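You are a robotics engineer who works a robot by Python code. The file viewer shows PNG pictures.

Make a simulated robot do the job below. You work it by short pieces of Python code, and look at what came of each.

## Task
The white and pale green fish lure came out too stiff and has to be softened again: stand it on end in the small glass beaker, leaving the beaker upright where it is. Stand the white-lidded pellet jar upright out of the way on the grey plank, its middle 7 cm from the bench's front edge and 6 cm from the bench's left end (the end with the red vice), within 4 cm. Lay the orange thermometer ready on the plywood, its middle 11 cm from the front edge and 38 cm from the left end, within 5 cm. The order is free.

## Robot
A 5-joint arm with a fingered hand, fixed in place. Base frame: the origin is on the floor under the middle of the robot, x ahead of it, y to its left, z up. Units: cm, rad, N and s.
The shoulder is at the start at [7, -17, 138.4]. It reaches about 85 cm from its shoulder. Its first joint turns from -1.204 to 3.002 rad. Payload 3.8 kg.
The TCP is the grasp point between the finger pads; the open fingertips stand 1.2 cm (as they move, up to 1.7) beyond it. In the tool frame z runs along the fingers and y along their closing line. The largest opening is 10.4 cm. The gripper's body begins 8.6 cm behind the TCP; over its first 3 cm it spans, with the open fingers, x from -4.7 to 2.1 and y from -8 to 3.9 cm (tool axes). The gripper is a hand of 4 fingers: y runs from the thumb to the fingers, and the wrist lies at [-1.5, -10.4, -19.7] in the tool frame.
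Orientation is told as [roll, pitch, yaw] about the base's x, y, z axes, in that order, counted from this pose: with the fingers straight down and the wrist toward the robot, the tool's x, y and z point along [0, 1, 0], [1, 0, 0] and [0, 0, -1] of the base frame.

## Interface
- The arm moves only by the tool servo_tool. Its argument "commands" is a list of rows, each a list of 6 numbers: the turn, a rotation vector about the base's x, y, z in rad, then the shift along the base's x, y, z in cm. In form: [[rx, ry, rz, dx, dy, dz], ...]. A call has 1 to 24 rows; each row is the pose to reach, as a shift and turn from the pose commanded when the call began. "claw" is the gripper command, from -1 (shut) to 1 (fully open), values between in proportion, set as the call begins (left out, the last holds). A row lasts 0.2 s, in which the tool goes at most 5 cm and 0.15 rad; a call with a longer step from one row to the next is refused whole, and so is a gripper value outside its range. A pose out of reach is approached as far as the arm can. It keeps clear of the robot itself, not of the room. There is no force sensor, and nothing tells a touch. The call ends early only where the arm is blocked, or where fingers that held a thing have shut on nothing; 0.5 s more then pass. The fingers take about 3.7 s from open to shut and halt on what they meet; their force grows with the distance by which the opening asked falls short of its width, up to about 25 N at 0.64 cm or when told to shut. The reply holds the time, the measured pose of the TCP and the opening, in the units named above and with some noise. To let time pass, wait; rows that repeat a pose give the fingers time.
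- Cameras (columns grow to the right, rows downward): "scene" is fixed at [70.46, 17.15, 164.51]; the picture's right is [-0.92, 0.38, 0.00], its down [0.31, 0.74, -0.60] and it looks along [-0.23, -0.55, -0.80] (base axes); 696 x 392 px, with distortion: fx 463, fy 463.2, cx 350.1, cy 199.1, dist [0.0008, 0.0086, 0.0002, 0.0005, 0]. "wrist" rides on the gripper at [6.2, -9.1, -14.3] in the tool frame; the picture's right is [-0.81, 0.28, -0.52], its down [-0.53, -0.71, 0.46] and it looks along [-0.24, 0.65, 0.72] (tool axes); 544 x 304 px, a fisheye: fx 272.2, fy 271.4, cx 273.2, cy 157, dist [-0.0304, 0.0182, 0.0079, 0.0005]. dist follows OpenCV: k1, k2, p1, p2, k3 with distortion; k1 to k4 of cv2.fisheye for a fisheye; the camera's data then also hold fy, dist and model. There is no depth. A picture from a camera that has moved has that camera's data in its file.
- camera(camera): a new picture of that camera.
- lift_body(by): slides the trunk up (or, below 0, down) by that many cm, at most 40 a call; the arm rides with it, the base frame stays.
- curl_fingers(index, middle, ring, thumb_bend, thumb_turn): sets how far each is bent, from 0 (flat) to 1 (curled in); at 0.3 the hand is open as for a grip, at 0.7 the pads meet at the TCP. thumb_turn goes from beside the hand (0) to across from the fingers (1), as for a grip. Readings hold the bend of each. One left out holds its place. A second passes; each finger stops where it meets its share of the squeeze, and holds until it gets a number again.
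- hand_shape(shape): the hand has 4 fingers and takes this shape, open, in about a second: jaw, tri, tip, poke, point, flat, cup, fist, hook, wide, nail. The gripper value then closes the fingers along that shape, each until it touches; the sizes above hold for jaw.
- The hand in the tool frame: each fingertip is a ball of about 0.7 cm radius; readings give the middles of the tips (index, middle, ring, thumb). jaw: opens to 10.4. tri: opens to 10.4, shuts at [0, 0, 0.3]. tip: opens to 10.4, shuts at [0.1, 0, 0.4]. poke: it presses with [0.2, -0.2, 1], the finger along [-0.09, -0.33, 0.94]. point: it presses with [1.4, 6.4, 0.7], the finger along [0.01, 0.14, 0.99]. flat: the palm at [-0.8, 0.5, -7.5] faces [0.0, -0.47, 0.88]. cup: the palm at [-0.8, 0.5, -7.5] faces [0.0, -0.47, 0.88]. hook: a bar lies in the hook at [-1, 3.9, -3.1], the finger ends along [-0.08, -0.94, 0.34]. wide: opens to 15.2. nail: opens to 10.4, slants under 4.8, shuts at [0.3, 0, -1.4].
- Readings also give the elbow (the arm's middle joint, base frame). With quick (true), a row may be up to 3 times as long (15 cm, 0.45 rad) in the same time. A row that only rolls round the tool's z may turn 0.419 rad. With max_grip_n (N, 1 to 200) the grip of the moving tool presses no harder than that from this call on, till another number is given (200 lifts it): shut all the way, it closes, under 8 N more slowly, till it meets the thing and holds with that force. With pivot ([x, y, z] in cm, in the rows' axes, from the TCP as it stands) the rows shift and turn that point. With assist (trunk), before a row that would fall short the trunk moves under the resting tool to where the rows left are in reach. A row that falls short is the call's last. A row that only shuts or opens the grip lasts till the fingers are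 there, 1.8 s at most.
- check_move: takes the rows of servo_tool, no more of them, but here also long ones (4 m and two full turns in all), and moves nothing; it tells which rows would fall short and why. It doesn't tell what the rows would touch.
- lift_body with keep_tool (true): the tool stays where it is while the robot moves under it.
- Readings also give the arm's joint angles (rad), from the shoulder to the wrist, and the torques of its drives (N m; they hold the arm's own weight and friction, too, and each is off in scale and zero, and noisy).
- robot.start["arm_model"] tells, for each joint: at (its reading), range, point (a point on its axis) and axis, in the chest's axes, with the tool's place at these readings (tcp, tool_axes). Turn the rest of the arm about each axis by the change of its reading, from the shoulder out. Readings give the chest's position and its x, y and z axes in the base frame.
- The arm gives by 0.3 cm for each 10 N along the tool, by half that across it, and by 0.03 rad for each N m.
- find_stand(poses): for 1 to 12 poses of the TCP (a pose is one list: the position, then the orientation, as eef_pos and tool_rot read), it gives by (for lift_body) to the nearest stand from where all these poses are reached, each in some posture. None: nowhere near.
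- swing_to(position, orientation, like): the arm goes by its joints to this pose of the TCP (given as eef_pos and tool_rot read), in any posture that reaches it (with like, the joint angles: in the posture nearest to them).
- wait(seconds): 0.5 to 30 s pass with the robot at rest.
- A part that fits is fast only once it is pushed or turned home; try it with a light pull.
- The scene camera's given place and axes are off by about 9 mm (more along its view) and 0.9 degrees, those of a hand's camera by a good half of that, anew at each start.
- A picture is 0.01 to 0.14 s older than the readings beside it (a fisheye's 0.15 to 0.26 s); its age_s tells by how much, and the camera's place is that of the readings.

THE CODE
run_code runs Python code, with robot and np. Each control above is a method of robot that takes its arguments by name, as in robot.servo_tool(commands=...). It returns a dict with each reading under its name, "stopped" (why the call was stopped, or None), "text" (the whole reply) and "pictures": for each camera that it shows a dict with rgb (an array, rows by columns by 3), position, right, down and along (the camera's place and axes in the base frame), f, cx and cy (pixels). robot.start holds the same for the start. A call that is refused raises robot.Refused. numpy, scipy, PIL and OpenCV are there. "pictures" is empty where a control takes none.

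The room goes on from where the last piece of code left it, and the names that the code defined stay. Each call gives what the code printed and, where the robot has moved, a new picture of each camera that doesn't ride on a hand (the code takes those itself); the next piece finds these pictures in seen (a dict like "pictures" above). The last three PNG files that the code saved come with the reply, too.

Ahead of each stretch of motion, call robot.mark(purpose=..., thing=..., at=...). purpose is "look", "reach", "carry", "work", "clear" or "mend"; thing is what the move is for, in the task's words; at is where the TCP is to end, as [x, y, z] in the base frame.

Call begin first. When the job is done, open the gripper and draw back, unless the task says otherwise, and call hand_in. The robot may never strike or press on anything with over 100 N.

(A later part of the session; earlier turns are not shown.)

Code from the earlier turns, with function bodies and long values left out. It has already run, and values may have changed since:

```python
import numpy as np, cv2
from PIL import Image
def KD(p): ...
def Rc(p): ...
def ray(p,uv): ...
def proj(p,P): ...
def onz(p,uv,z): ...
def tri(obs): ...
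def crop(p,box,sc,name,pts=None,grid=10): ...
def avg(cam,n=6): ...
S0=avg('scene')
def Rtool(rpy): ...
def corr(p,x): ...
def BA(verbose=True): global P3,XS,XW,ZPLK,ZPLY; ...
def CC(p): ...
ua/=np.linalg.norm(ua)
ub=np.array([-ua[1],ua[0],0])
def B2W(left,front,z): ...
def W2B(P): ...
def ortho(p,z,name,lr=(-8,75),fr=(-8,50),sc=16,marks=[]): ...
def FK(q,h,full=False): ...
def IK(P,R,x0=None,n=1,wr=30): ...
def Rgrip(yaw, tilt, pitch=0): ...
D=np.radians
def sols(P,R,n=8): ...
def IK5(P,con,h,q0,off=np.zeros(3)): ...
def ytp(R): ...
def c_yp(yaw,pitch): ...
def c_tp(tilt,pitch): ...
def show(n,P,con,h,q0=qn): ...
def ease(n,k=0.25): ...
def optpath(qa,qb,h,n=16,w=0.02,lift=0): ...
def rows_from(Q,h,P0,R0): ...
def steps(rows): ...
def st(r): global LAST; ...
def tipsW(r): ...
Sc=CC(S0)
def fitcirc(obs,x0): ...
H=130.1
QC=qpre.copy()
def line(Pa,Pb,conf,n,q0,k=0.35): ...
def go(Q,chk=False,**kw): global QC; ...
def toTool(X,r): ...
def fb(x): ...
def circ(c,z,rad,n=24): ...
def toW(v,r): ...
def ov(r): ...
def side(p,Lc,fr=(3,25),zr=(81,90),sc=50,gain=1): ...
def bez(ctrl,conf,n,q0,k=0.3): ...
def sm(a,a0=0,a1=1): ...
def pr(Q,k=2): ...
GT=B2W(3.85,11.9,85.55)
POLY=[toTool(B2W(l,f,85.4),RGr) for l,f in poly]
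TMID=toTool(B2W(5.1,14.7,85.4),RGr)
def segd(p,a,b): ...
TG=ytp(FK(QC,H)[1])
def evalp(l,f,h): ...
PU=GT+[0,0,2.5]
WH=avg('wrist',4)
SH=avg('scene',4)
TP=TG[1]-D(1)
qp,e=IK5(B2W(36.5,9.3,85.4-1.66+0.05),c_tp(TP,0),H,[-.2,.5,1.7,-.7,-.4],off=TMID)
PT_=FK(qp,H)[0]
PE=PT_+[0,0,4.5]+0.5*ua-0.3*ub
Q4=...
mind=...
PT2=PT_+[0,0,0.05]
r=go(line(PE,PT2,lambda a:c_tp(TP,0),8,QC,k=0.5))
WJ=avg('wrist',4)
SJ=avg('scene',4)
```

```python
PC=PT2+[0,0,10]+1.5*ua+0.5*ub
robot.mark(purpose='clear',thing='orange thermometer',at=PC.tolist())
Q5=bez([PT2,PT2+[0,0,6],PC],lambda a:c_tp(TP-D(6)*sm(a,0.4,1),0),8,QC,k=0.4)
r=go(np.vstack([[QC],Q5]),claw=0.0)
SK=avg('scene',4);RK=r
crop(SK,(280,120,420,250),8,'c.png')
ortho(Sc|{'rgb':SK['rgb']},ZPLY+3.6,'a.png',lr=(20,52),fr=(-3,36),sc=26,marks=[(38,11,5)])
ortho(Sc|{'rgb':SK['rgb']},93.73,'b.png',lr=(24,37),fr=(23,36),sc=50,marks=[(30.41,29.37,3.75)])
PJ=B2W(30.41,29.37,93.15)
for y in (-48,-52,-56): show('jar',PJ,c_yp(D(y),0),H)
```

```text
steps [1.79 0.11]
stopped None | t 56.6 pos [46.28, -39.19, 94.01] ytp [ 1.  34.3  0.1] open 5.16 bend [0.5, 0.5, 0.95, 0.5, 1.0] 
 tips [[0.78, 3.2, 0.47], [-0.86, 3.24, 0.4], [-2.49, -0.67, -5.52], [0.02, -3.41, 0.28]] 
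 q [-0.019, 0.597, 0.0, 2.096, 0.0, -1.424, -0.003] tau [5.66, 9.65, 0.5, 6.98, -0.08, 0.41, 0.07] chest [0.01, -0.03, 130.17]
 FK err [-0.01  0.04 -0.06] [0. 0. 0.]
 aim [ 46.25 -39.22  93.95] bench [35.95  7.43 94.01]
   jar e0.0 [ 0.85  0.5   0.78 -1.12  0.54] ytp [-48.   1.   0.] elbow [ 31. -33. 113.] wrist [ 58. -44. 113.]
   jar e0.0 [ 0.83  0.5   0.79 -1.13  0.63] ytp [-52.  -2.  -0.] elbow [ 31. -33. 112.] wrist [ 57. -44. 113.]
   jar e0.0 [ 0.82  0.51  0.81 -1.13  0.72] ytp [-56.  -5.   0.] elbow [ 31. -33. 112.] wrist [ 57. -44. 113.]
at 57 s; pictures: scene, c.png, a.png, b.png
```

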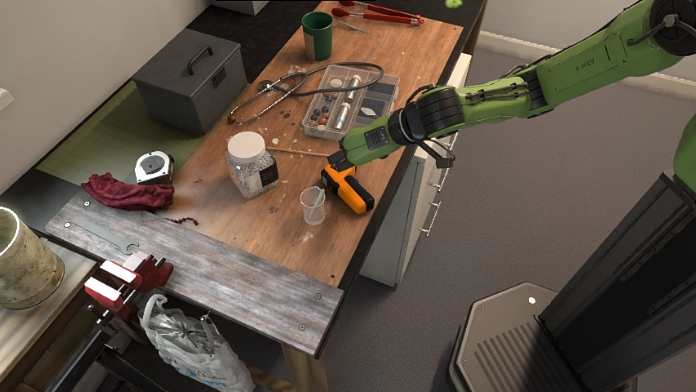

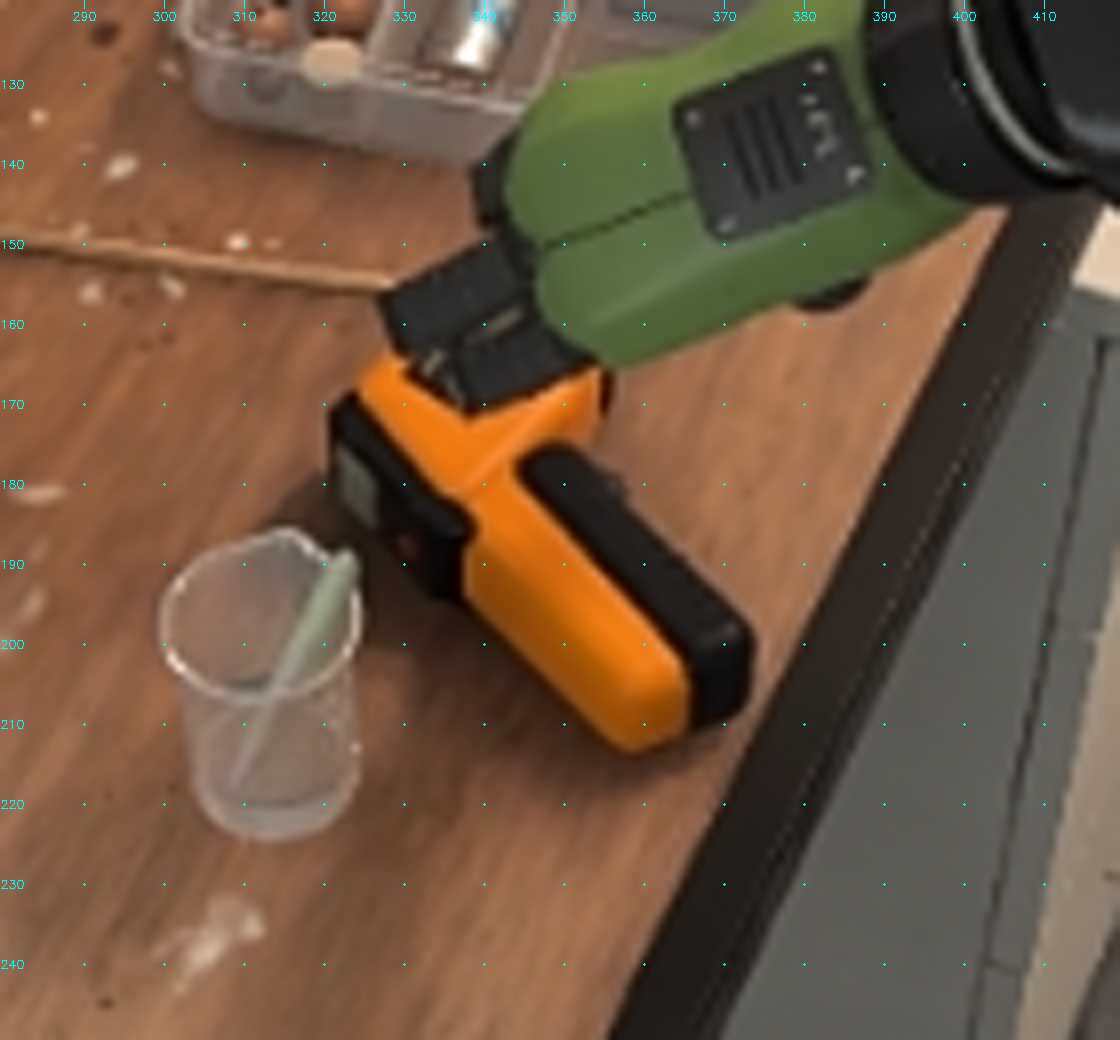

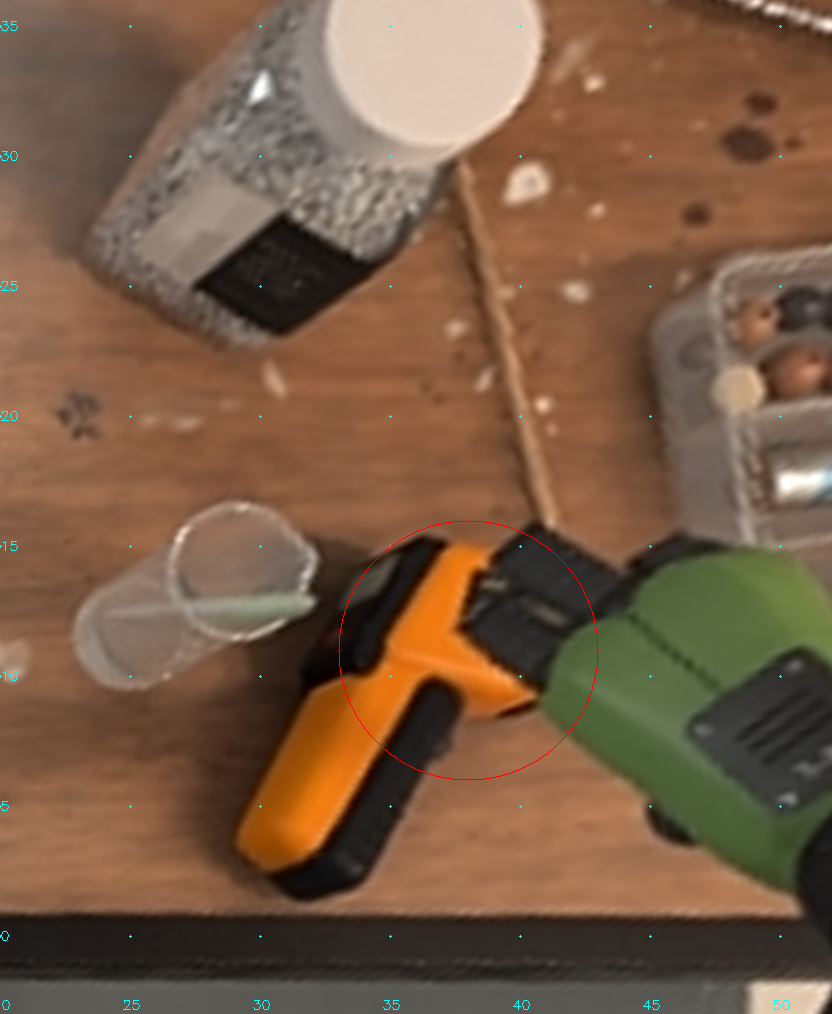

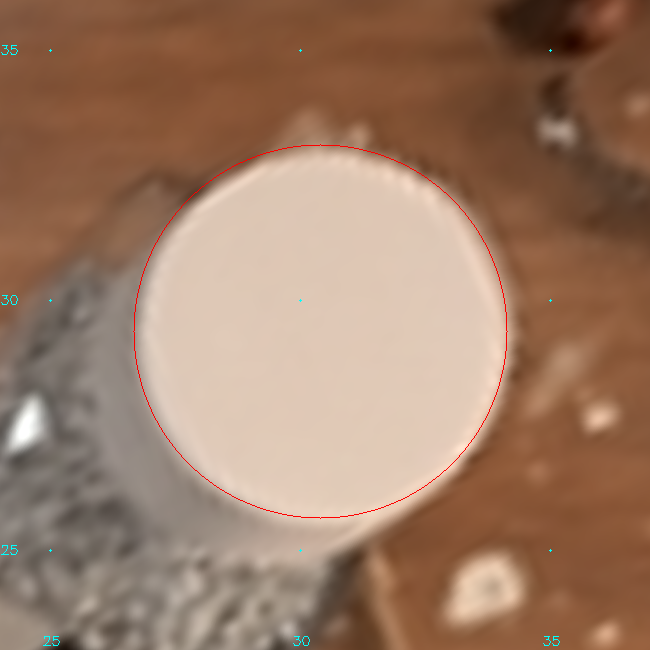

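```python
PJ=B2W(30.5,29.33,93.08);PJP=PJ+[0,0,4.5]
y0=ytp(FK(QC,H)[1])[0]
Q6=bez([PC,PC+[0,0,5]+4*ub,PJP+[0,0,4]-2*ub,PJP],lambda a:c_yp(y0+(D(-50)-y0)*a,0),14,QC,k=0.3)
pr(Q6)
robot.mark(purpose='reach',thing='white-lidded pellet jar',at=PJP.tolist())
r=go(Q6,claw=1.0,max_grip_n=200)
WL=avg('wrist',4);SL=avg('scene',4);RL=r
crop(WL,(150,110,360,304),5,'b.png',proj(CC(WL),circ(PJ,93.73,3.75)))
ortho(Sc|{'rgb':SL['rgb']},ZPLY+3.0,'a.png',lr=(20,52),fr=(-3,26),sc=30,marks=[(38,11,5),(38,11,.2)])
```

```text
[-0.    0.6   2.09 -1.44  0.  ] [-0. 34.  0.] tcp [36.   7.7 94.3] cam [ 33.2  -8.  102.6] wr [ 36.  -7. 111.] elbow [ 10. -36. 102.]
[ 0.12  0.59  2.02 -1.53  0.03] [-6. 32.  0.] tcp [35.6 10.  96.1] cam [ 31.4  -5.2 104.8] wr [ 35.  -4. 114.] elbow [ 13. -36. 102.]
[ 0.3   0.57  1.86 -1.6   0.09] [-15.  28.  -0.] tcp [34.7 13.9 97.8] cam [ 28.7  -0.  107.5] wr [ 33.   1. 116.] elbow [ 18. -35. 104.]
[ 0.47  0.55  1.64 -1.6   0.18] [-25.  22.   0.] tcp [33.5 18.1 99. ] cam [ 26.3   5.7 109.9] wr [ 32.   6. 118.] elbow [ 23. -35. 106.]
[ 0.63  0.54  1.39 -1.54  0.29] [-34.  15.   0.] tcp [32.3 22.4 99.5] cam [ 24.6  11.5 111.7] wr [ 31.  11. 119.] elbow [ 27. -34. 108.]
[ 0.78  0.53  1.12 -1.41  0.43] [-43.   7.   0.] tcp [31.1 26.6 99.2] cam [ 23.6  17.2 112.7] wr [ 31.  16. 119.] elbow [ 30. -34. 111.]
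[ 0.86  0.52  0.91 -1.28  0.54] [-49.   1.   0.] tcp [30.5 29.1 97.9] cam [ 23.5  20.5 112.1] wr [ 31.  19. 118.] elbow [ 31. -34. 113.]
[ 0.87  0.52  0.89 -1.26  0.56] [-50.   0.   0.] tcp [30.5 29.3 97.6] cam [ 23.5  20.8 111.9] wr [ 31.  19. 117.] elbow [ 31. -34. 113.]
steps [2.24 0.11]
stopped None | t 59.9 pos [65.48, -50.89, 97.4] ytp [-49.8   0.1   0.2] open 9.69 bend [0.31, 0.3, 0.95, 0.34, 0.97] 
 tips [[0.81, 5.72, 0.38], [-0.9, 5.89, 0.47], [-2.49, -0.67, -5.52], [-0.01, -5.88, 0.21]] 
 q [0.864, 0.518, 0.0, 0.894, 0.0, -1.257, 0.555] tau [14.57, 8.21, -0.26, 7.65, -0.01, 0.48, 0.03] chest [0.02, -0.03, 130.17]
 FK err [-0.16 -0.07 -0.26] [ 0. -0. -0.]
 aim [ 65.58 -50.89  97.58] bench [30.57 29.26 97.4 ]
at 60 s; pictures: scene, b.png, a.png
```

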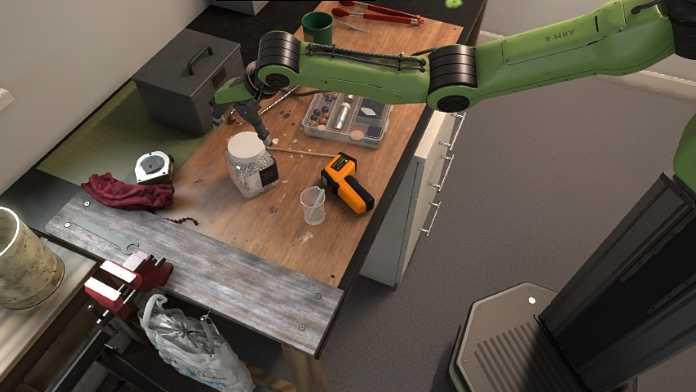

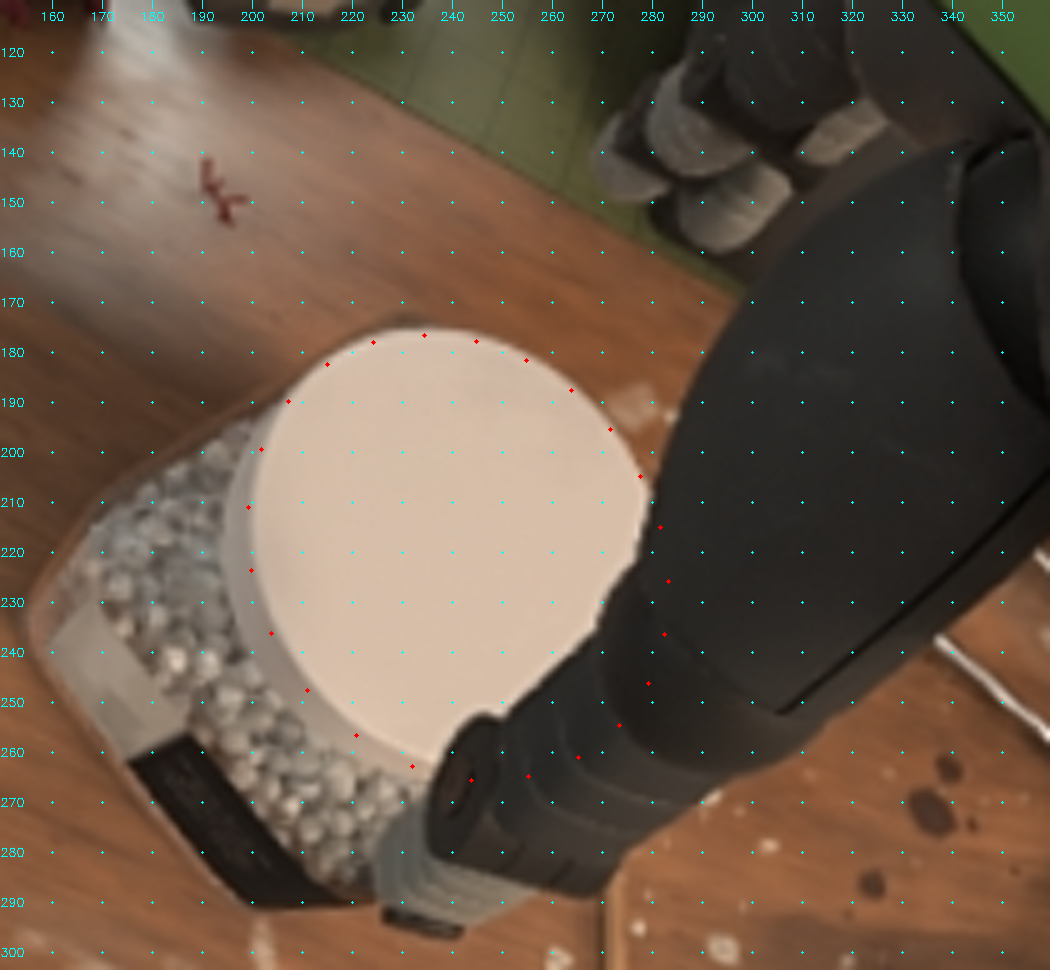

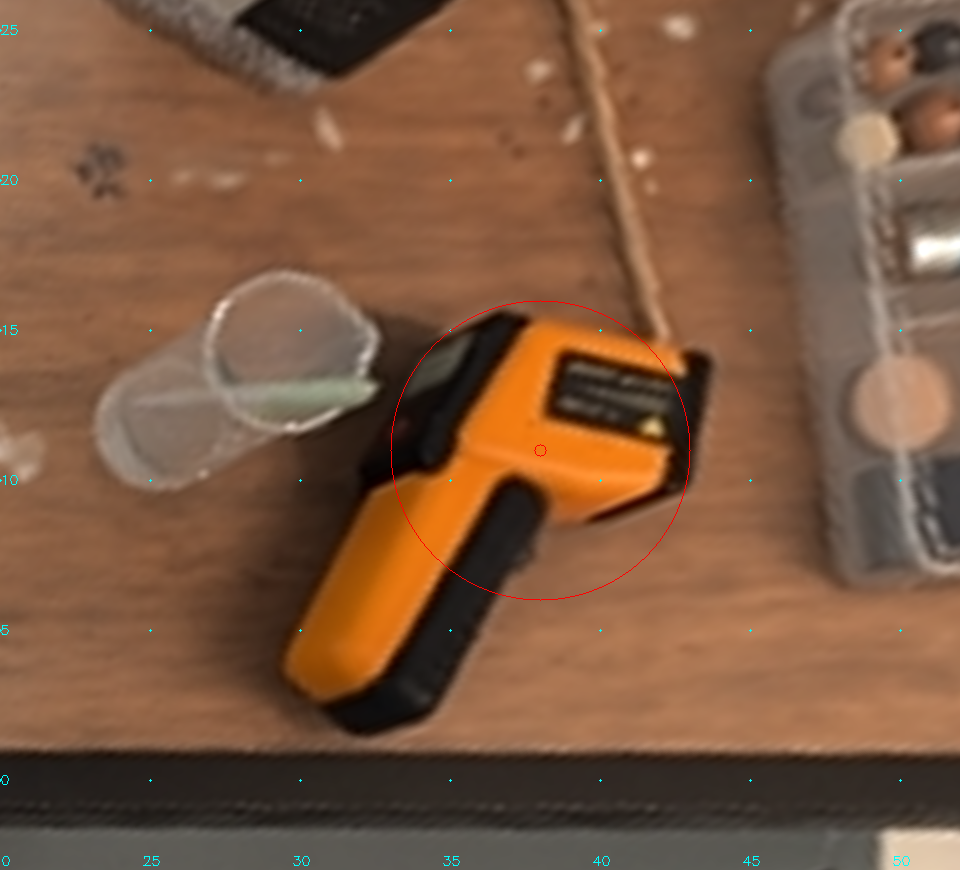

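```python
PJ=B2W(30.5,29.4,93.15)
robot.mark(purpose='reach',thing='white-lidded pellet jar',at=PJ.tolist())
r=go(line(PJP,PJ,lambda a:c_yp(D(-50),0),6,QC,k=0.4),claw=0.72)
r=go([QC],claw=-1)
WM=avg('wrist',3);RM=r
crop(WM,(150,100,380,304),4,'a.png')
if 6.3<r['opening']<8.2:
    PU=PJ+[0,0,1.8]
    robot.mark(purpose='carry',thing='white-lidded pellet jar',at=PU.tolist())
    r=go(line(PJ,PU,lambda a:c_yp(D(-50),0),5,QC,k=0.5))
WN=avg('wrist',4);SN=avg('scene',4);RN=r
crop(WN,(150,100,380,304),4,'b.png')
crop(SN,(190,80,310,215),8,'c.png')
```

```text
steps [1.04 0.  ]
stopped None | t 62.4 pos [65.71, -51.02, 93.25] ytp [-50.   -0.7   0.1] open 9.12 bend [0.35, 0.36, 0.95, 0.36, 0.98] 
 tips [[0.92, 4.98, 0.58], [-0.84, 5.17, 0.37], [-2.49, -0.67, -5.52], [-0.02, -5.4, 0.33]] 
 q [0.845, 0.503, 0.0, 0.777, 0.0, -1.119, 0.583] tau [13.13, 8.4, 0.11, 8.71, -0.07, 0.46, 0.11] chest [0.03, -0.03, 130.17]
 FK err [ 0.   -0.06 -0.05] [-0. -0.  0.]
 aim [ 65.63 -50.94  93.15] bench [30.5  29.51 93.25]
steps [0. 0.]
stopped None | t 64.7 pos [65.66, -50.98, 93.23] ytp [-50.   -0.7   0.1] open 6.71 bend [0.39, 0.42, 1.0, 0.5, 0.99] 
 tips [[0.79, 4.48, 0.7], [-0.83, 4.42, 0.45], [-2.47, -0.51, -6.46], [0.1, -3.71, 0.32]] 
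 q [0.841, 0.503, 0.0, 0.782, 0.0, -1.121, 0.585] tau [11.82, 6.15, 0.13, 7.18, -0.02, 0.06, 0.11] chest [0.02, -0.04, 130.17]
 FK err [ 0.02 -0.05  0.  ] [-0. -0.  0.]
 aim [ 65.63 -50.94  93.15] bench [30.51 29.45 93.23]
steps [0.56 0.  ]
stopped None | t 66.7 pos [65.59, -50.92, 94.92] ytp [-50.1  -0.3  -0.2] open 6.7 bend [0.39, 0.42, 1.0, 0.5, 1.0] 
 tips [[0.87, 4.39, 0.53], [-0.83, 4.42, 0.45], [-2.51, -0.46, -6.5], [0.02, -3.82, 0.28]] 
 q [0.845, 0.51, 0.0, 0.836, 0.0, -1.183, 0.578] tau [15.24, 9.02, 0.36, 10.31, 0.0, 0.79, 0.15] chest [0.1, -0.05, 130.08]
 FK err [ 0.03 -0.03  0.02] [0. 0. 0.]
 aim [ 65.63 -50.94  94.95] bench [30.51 29.36 94.92]
at 67 s; pictures: scene, a.png, b.png, c.png
```

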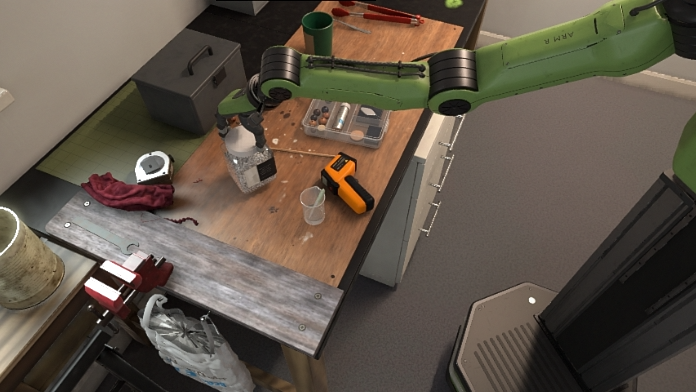

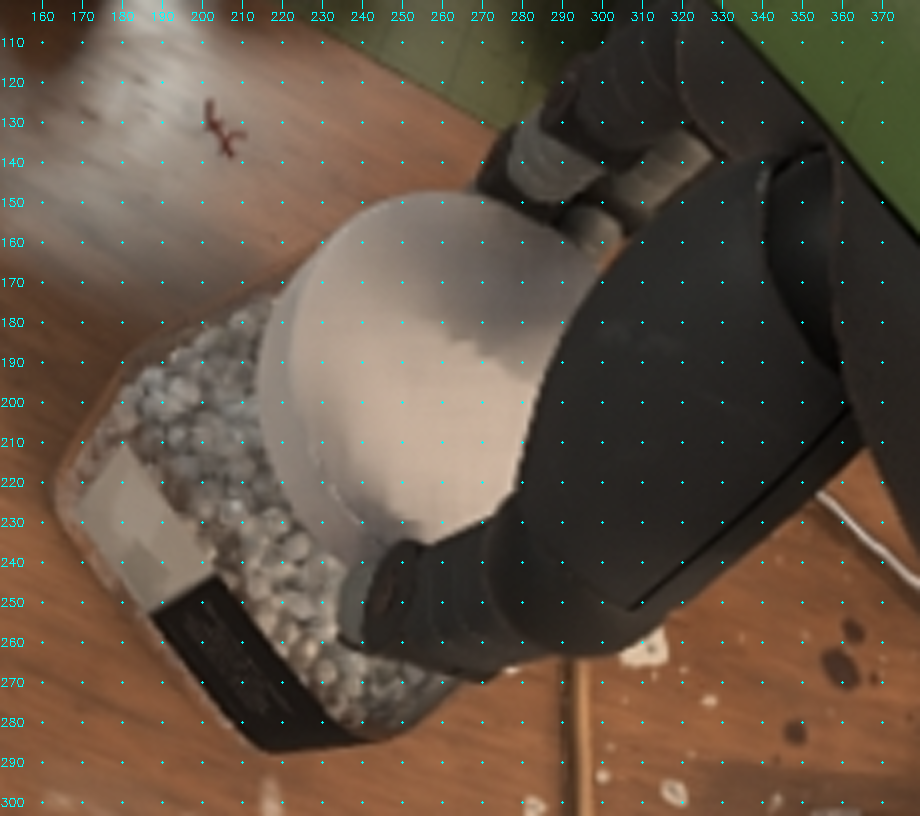

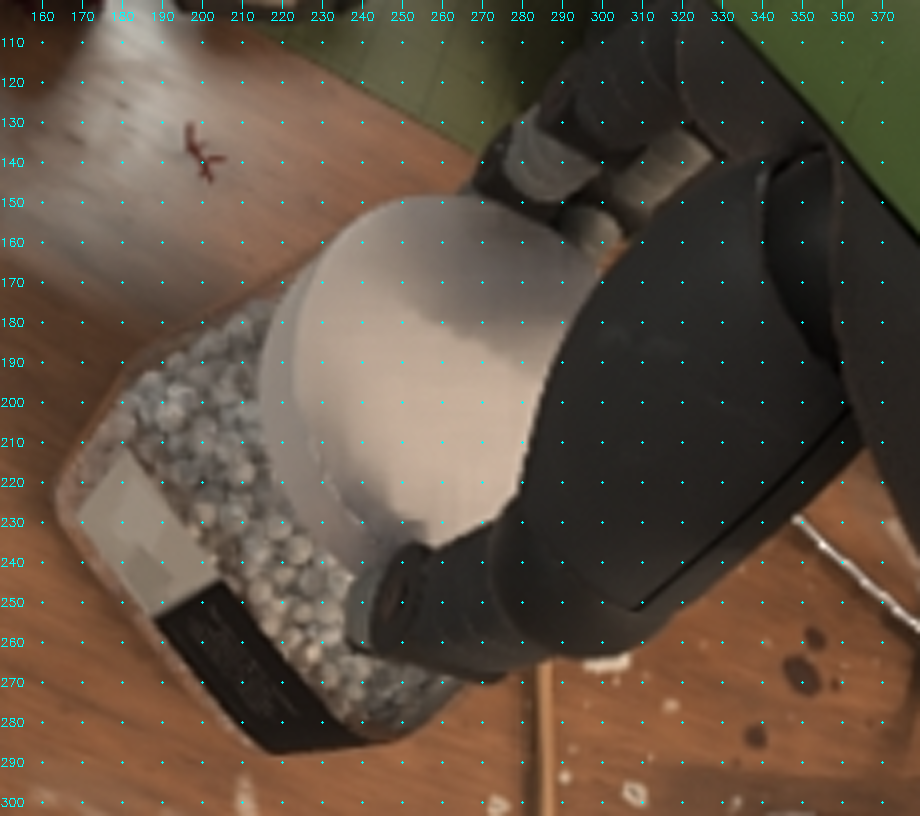

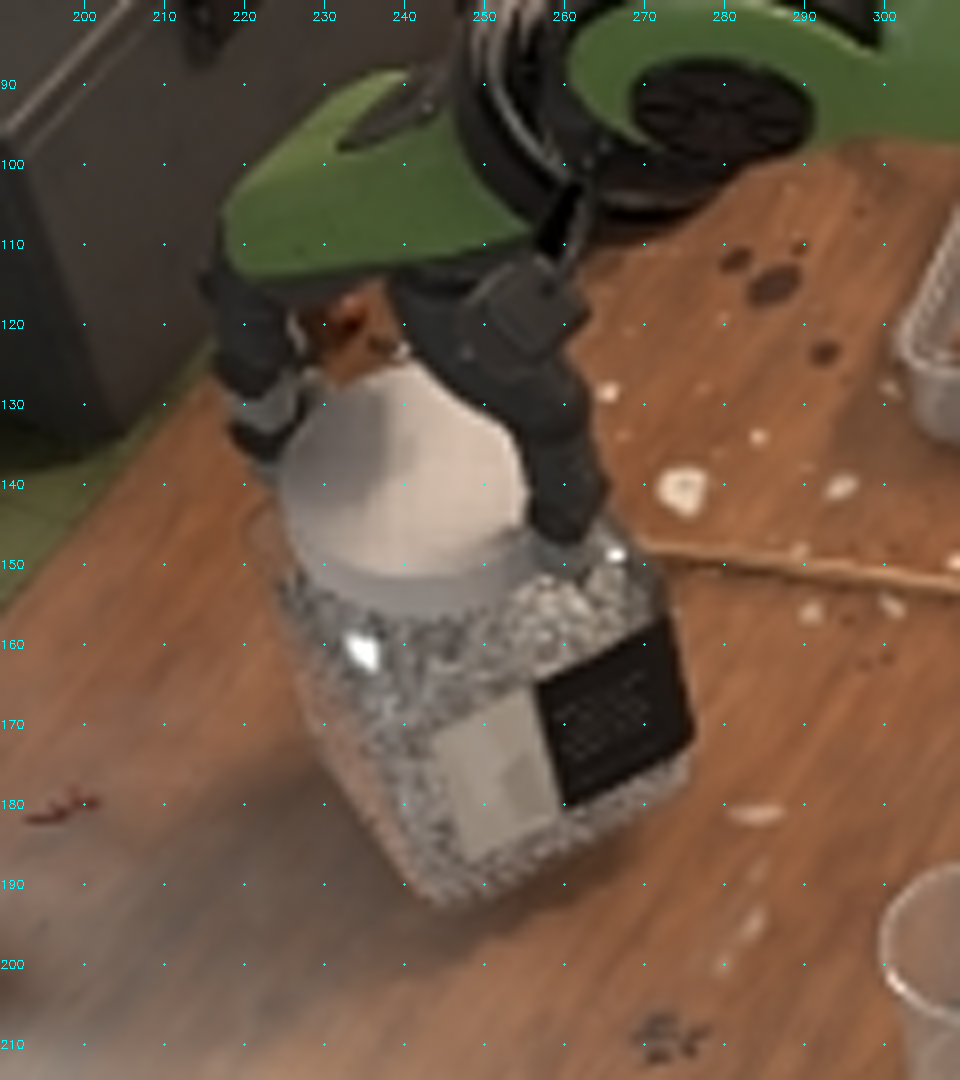

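```python
TJ=ytp(FK(QC,H)[1])[1]
PF=B2W(6.1,6.8,93.15+1.66);PFP=PF+[0,0,1.5]
Q7=bez([PU,B2W(28,29.4,100),B2W(12,24,99),B2W(6.3,8,100),PFP],lambda a:c_tp(TJ,0),22,QC,k=0.35)
pr(Q7)
cl=min(np.linalg.norm(W2B(FK(q,H)[0])[:2]-[27.1,12.9]) for q in Q7)-8.3;print('clear',cl)
if cl>3:
    robot.mark(purpose='carry',thing='white-lidded pellet jar',at=PFP.tolist())
    r=go(Q7)
    WO=avg('wrist',4);SO=avg('scene',4);RO=r
    crop(WO,(100,60,380,304),4,'b.png')
    crop(SO,(220,220,370,370),7,'c.png')
```

```text
[ 0.85  0.51  0.83 -1.18  0.57] [-50.  -0.  -0.] tcp [30.4 29.4 95.1] cam [ 23.5  20.8 109.5] wr [ 31.  19. 115.] elbow [ 31. -34. 113.]
[ 0.87  0.5   0.85 -1.21  0.55] [-48.  -0.  -0.] tcp [29.2 29.2 96.4] cam [ 22.6  20.4 110.7] wr [ 30.  19. 116.] elbow [ 32. -33. 113.]
[ 0.88  0.46  0.9  -1.25  0.5 ] [-44.  -0.   0.] tcp [26.4 28.2 97.6] cam [ 20.4  19.  112. ] wr [ 28.  18. 117.] elbow [ 32. -32. 113.]
[ 0.88  0.41  0.96 -1.28  0.44] [-39.  -0.  -0.] tcp [22.9 26.4 98.4] cam [ 17.7  16.7 112.8] wr [ 26.  16. 118.] elbow [ 33. -31. 113.]
[ 0.86  0.35  1.03 -1.32  0.39] [-34.  -0.   0.] tcp [19.2 23.9 98.9] cam [ 15.   13.8 113.2] wr [ 23.  14. 119.] elbow [ 33. -29. 112.]
[ 0.84  0.29  1.11 -1.35  0.33] [-28.  -0.  -0.] tcp [15.8 21.1 99.1] cam [ 12.7  10.6 113.4] wr [ 20.  12. 119.] elbow [ 33. -27. 111.]
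[ 0.81  0.23  1.19 -1.38  0.27] [-22.  -0.  -0.] tcp [12.8 17.9 99.1] cam [ 10.7   7.1 113.4] wr [ 18.   9. 119.] elbow [ 33. -25. 110.]
[ 0.78  0.17  1.26 -1.41  0.21] [-16.  -0.  -0.] tcp [10.1 14.4 98.9] cam [  9.1   3.5 113.2] wr [ 17.   6. 119.] elbow [ 33. -23. 108.]
[ 0.73  0.11  1.34 -1.43  0.14] [-10.  -0.   0.] tcp [ 7.9 10.9 98.4] cam [  8.   -0.  112.7] wr [ 15.   3. 118.] elbow [ 32. -21. 107.]
[ 0.69  0.06  1.39 -1.44  0.08] [-6. -0. -0.] tcp [ 6.6  8.2 97.6] cam [  7.6  -2.8 111.9] wr [ 14.   1. 117.] elbow [ 31. -19. 106.]
[ 0.66  0.04  1.41 -1.43  0.06] [-4. -0. -0.] tcp [ 6.1  6.9 96.5] cam [  7.5  -4.  110.8] wr [ 14.   0. 116.] elbow [ 30. -18. 105.]
[ 0.66  0.04  1.41 -1.42  0.06] [-4. -0. -0.] tcp [ 6.1  6.8 96.3] cam [  7.5  -4.1 110.6] wr [ 14.  -0. 116.] elbow [ 30. -18. 105.]
clear 5.240429918998775
steps [2.21 0.05]
stopped None | t 71.6 pos [66.98, -17.62, 96.22] ytp [-4.  -0.2 -0. ] open 6.61 bend [0.39, 0.42, 1.0, 0.52, 0.99] 
 tips [[0.78, 4.44, 0.6], [-0.87, 4.32, 0.47], [-2.51, -0.46, -6.5], [0.0, -3.8, 0.3]] 
 q [0.658, 0.038, 0.0, 1.41, 0.0, -1.422, 0.058] tau [14.98, -0.16, -0.09, 10.39, 0.0, 0.88, 0.21] chest [0.12, 0.0, 130.12]
 FK err [-0.02  0.08 -0.11] [-0.  0. -0.]
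 aim [ 67.02 -17.71  96.31] bench [ 6.07  6.71 96.22]
at 72 s; pictures: scene, b.png, c.png
```

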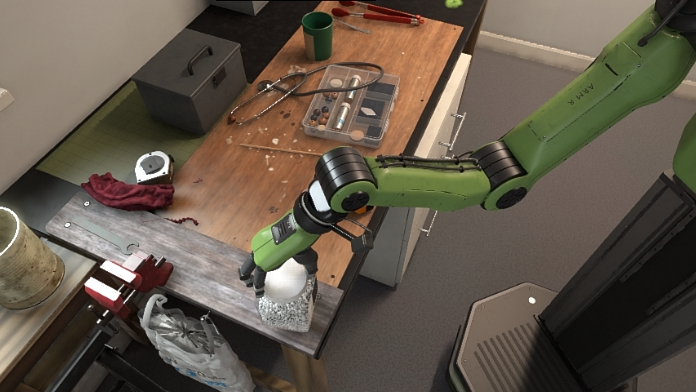

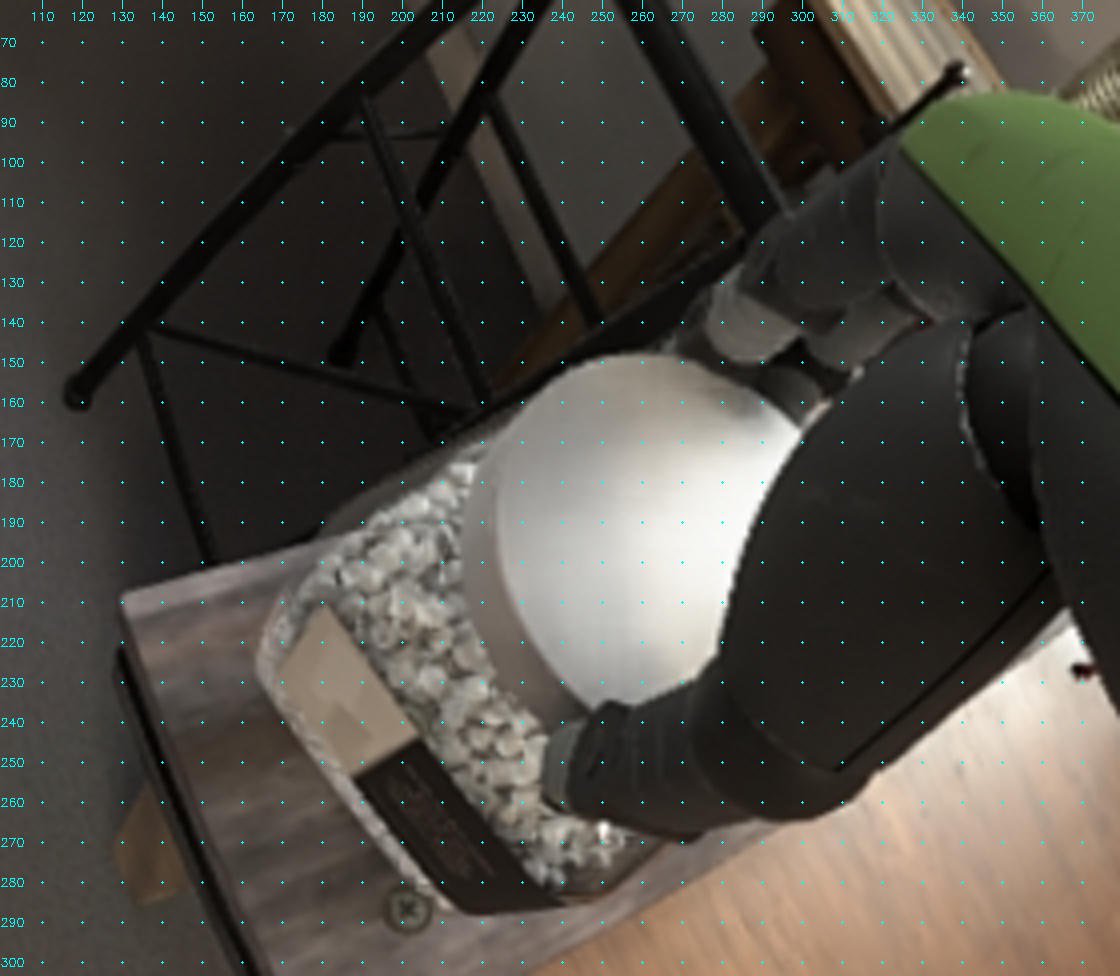

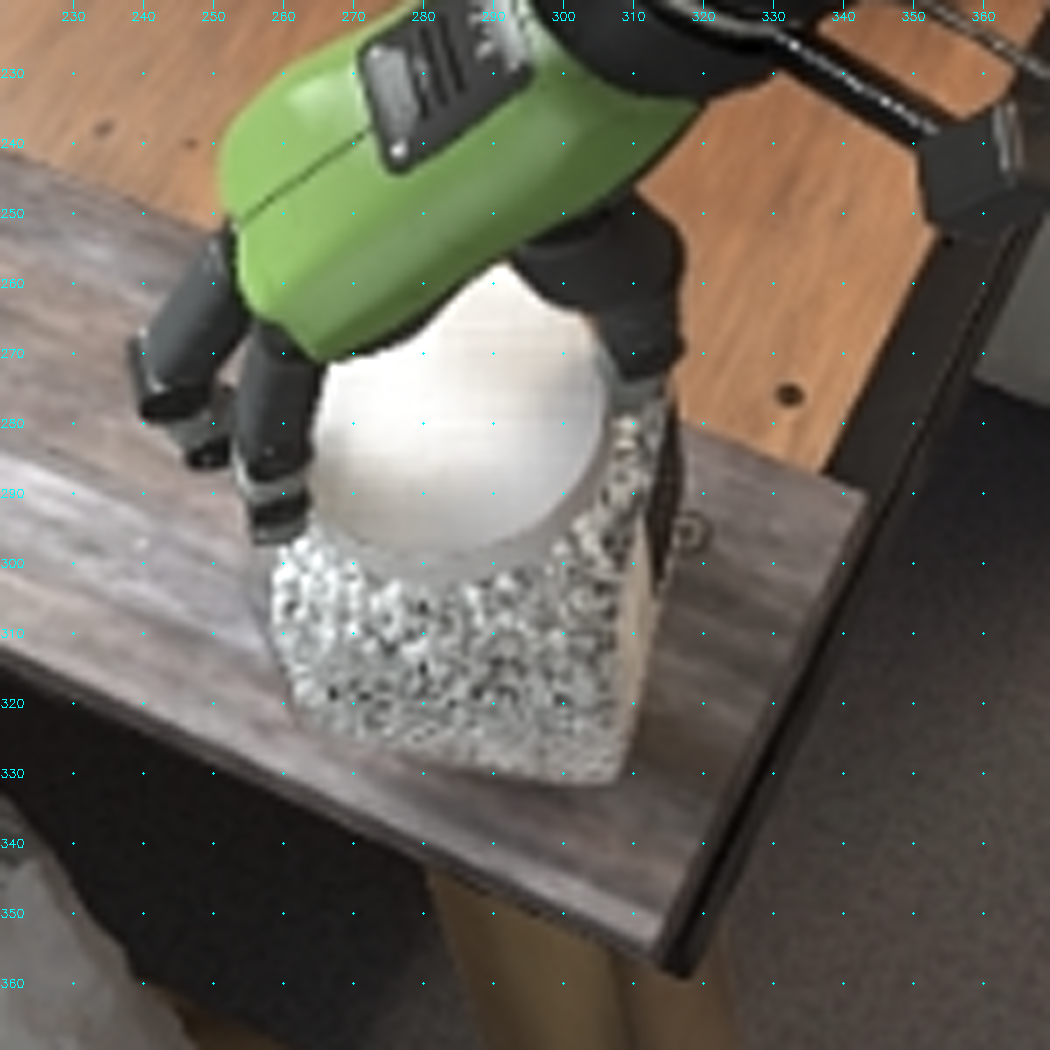

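```python
PF=B2W(6.25,6.7,94.85)
robot.mark(purpose='carry',thing='white-lidded pellet jar',at=PF.tolist())
r=go(line(PFP,PF,lambda a:c_tp(TJ,0),5,QC,k=0.5))
WP=avg('wrist',3);SP=avg('scene',3)
crop(WP,(100,60,380,304),4,'b.png')
crop(SP,(220,220,370,370),7,'c.png')
```

```text
steps [0.46 0.  ]
stopped None | t 72.9 pos [66.81, -17.71, 94.85] ytp [-4.  -0.2  0.1] open 6.61 bend [0.39, 0.42, 1.0, 0.52, 0.99] 
 tips [[0.78, 4.44, 0.6], [-0.93, 4.32, 0.45], [-2.51, -0.46, -6.5], [0.0, -3.8, 0.3]] 
 q [0.635, 0.038, 0.0, 1.398, 0.0, -1.389, 0.059] tau [14.41, 0.27, -0.2, 10.69, -0.03, 0.9, 0.22] chest [0.11, -0.01, 130.12]
 FK err [ 0.06  0.   -0.01] [-0. -0. -0.]
 aim [ 66.85 -17.75  94.85] bench [ 6.25  6.65 94.85]
at 73 s; pictures: scene, b.png, c.png
```

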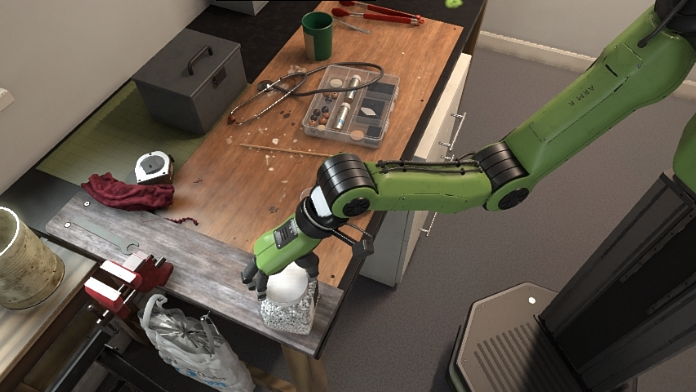

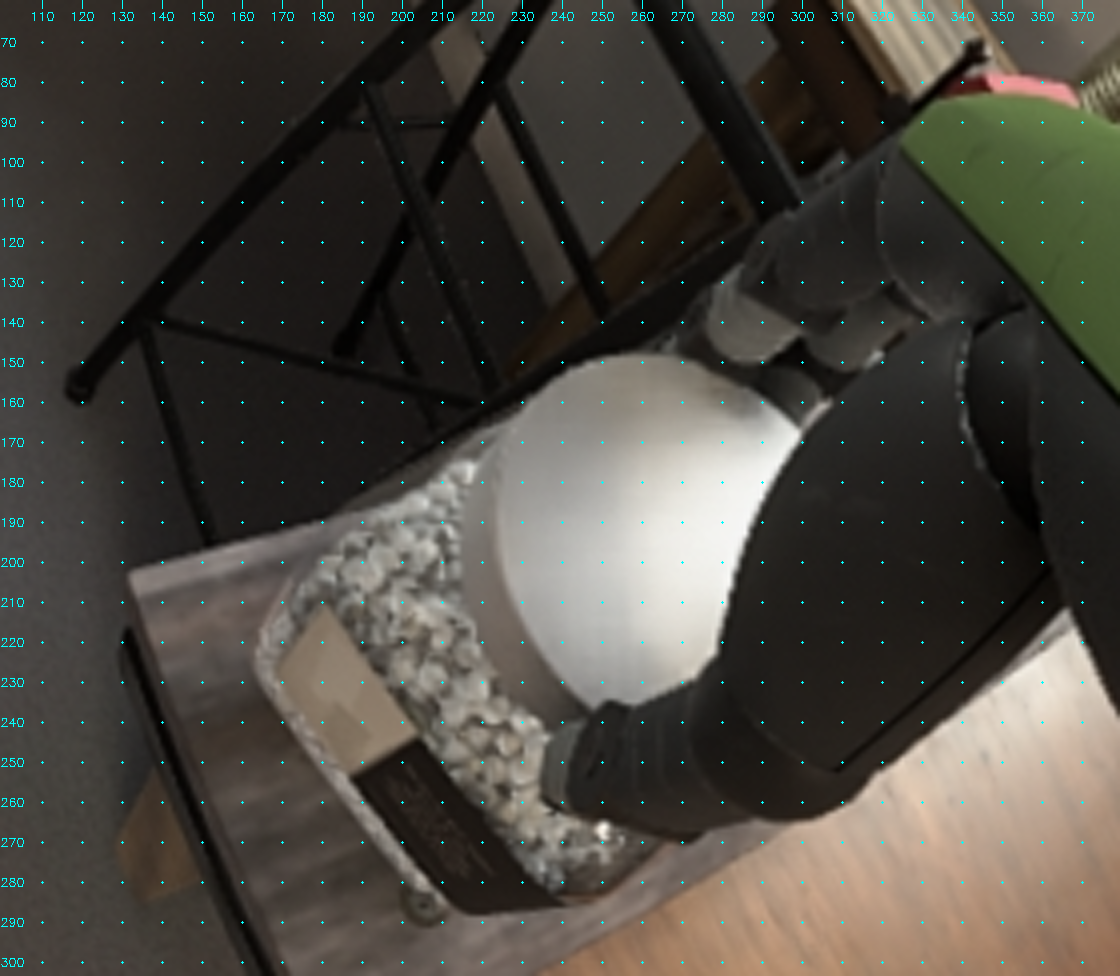

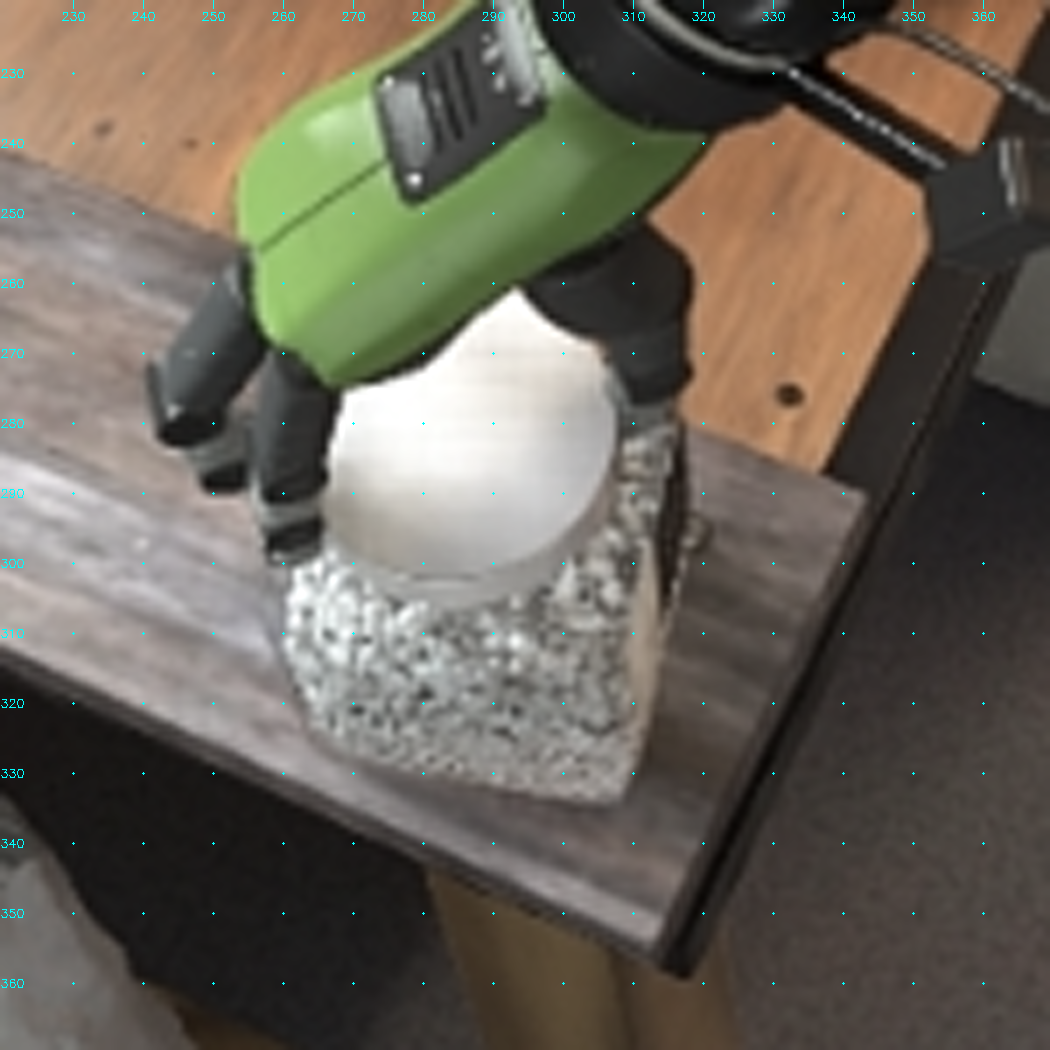

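```python
robot.mark(purpose='carry',thing='white-lidded pellet jar',at=(PF-[0,0,.25]).tolist())
for i in range(3):
    P2=PF-[0,0,0.18];r=go(line(PF,P2,lambda a:c_tp(TJ,0),1,QC));PF=P2
    if r['joint torques'][5]<0.62: break
```

```text
steps [0.18 0.  ]
stopped None | t 73.2 pos [66.84, -17.71, 94.83] ytp [-4.  -0.2  0.1] open 6.61 bend [0.39, 0.42, 1.0, 0.52, 0.99] 
 tips [[0.78, 4.44, 0.6], [-0.93, 4.32, 0.45], [-2.51, -0.46, -6.5], [-0.05, -3.79, 0.23]] 
 q [0.635, 0.038, 0.0, 1.395, 0.0, -1.384, 0.059] tau [13.86, 0.77, -0.14, 8.92, -0.02, 0.81, 0.16] chest [0.07, 0.0, 130.12]
 FK err [0.02 0.   0.03] [-0.  0.  0.]
 aim [ 66.85 -17.75  94.67] bench [ 6.23  6.67 94.83]
steps [0.18 0.  ]
stopped None | t 73.5 pos [66.85, -17.72, 94.8] ytp [-4.  -0.2  0.1] open 6.61 bend [0.39, 0.42, 1.0, 0.52, 0.99] 
 tips [[0.78, 4.44, 0.6], [-0.93, 4.32, 0.45], [-2.51, -0.46, -6.5], [-0.05, -3.79, 0.23]] 
 q [0.635, 0.038, 0.0, 1.393, 0.0, -1.381, 0.059] tau [13.02, 0.29, -0.03, 7.63, -0.03, 0.8, 0.08] chest [0.04, -0.01, 130.03]
 FK err [-0.01 -0.    0.14] [-0.  0.  0.]
 aim [ 66.85 -17.75  94.49] bench [ 6.23  6.68 94.8 ]
steps [0.18 0.  ]
stopped None | t 73.9 pos [66.81, -17.58, 94.75] ytp [-4.  -0.4  0.3] open 6.61 bend [0.39, 0.42, 1.0, 0.52, 0.99] 
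 tips [[0.78, 4.44, 0.6], [-0.93, 4.32, 0.45], [-2.51, -0.46, -6.5], [-0.05, -3.79, 0.23]] 
 q [0.635, 0.038, 0.0, 1.389, 0.0, -1.377, 0.059] tau [11.21, 0.52, 0.1, 6.14, -0.02, 0.46, 0.15] chest [-0.04, -0.03, 130.17]
 FK err [-0.09  0.14  0.05] [ 0. -0.  0.]
 aim [ 66.85 -17.75  94.31] bench [ 6.16  6.56 94.75]
at 74 s; pictures: scene
```

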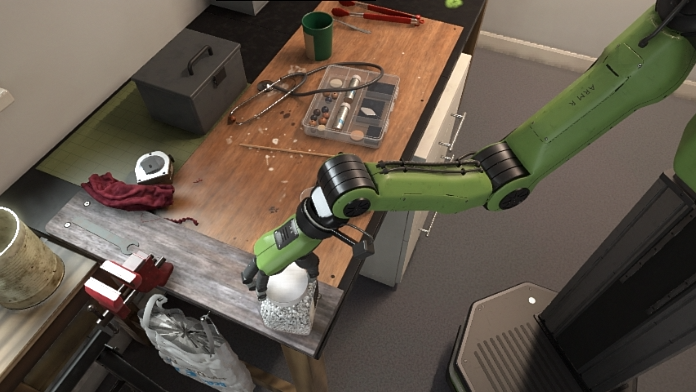

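```python
PZ=np.array([50.,-14,104])
robot.mark(purpose='clear',thing='white-lidded pellet jar',at=PZ.tolist())
Q8=bez([PF,PF+[0,0,9],PF+[-4,1,10],PZ],lambda a:c_tp(TJ,D(25)*sm(a,0.25,1)),14,QC,k=0.35)
pr(Q8,3)
r=go(np.vstack([[QC],Q8]),claw=1.0)
SZ=avg('scene',6);Z=Sc|{'rgb':SZ['rgb']}
ortho(Z,ZPLK+11.96,'a.png',lr=(-4,18),fr=(-4,18),sc=36,marks=[(6,7,3.75),(6,7,.15)])
crop(SZ,(230,130,400,370),5,'b.png',grid=0)
Image.fromarray(np.vstack([S0['rgb'],SZ['rgb']])).resize((1218,1372),Image.LANCZOS).save('c.png')
```

```text
[ 0.64  0.04  1.39 -1.38  0.06] [-4. -0. -0.] tcp [ 6.3  6.7 94.7] cam [  7.6  -4.2 109. ] wr [ 14.  -0. 114.] elbow [ 30. -18. 105.]
[ 0.67  0.04  1.49 -1.52  0.06] [-4. -0.  0.] tcp [ 6.6  6.1 99.2] cam [  8.   -4.8 113.6] wr [ 15.  -1. 119.] elbow [ 31. -18. 105.]
[ 0.55  0.02  1.85 -1.64  0.03] [-2. -0.  6.] tcp [  9.2   2.  103.3] cam [ 12.  -10.  116.5] wr [ 19.  -6. 122.] elbow [ 27. -18. 103.]
[ 0.27 -0.01  2.23 -1.5  -0.01] [ 0. -0. 20.] tcp [ 12.8  -3.6 104. ] cam [ 18.2 -17.4 114.4] wr [ 26. -14. 119.] elbow [ 19. -17.  98.]
[ 0.09 -0.05  2.4  -1.42 -0.06] [ 2. -0. 25.] tcp [ 15.4  -7.5 104. ] cam [ 21.6 -21.8 113.2] wr [ 29. -19. 117.] elbow [ 13. -15.  97.]
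[ 0.09 -0.06  2.41 -1.42 -0.06] [ 2. -0. 25.] tcp [ 15.6  -7.8 104. ] cam [ 21.8 -22.1 113.1] wr [ 30. -19. 117.] elbow [ 13. -15.  97.]
steps [2.24 0.08]
stopped None | t 79.7 pos [49.92, -13.94, 103.94] ytp [ 1.9 -0.3 24.9] open 9.67 bend [0.3, 0.3, 0.95, 0.35, 0.97] 
 tips [[0.87, 5.94, 0.22], [-0.89, 5.88, 0.39], [-2.55, -0.73, -5.47], [-0.01, -5.92, 0.13]] 
 q [0.087, -0.059, 0.0, 2.414, 0.0, -1.421, -0.063] tau [6.18, -1.44, 0.22, 6.47, -0.03, 0.74, 0.12] chest [0.07, 0.03, 130.07]
 FK err [-0.06  0.02 -0.08] [0. 0. 0.]
 aim [ 50. -14. 104.] bench [ 15.58  -7.93 103.94]
at 80 s; pictures: scene, a.png, b.png, c.png
```

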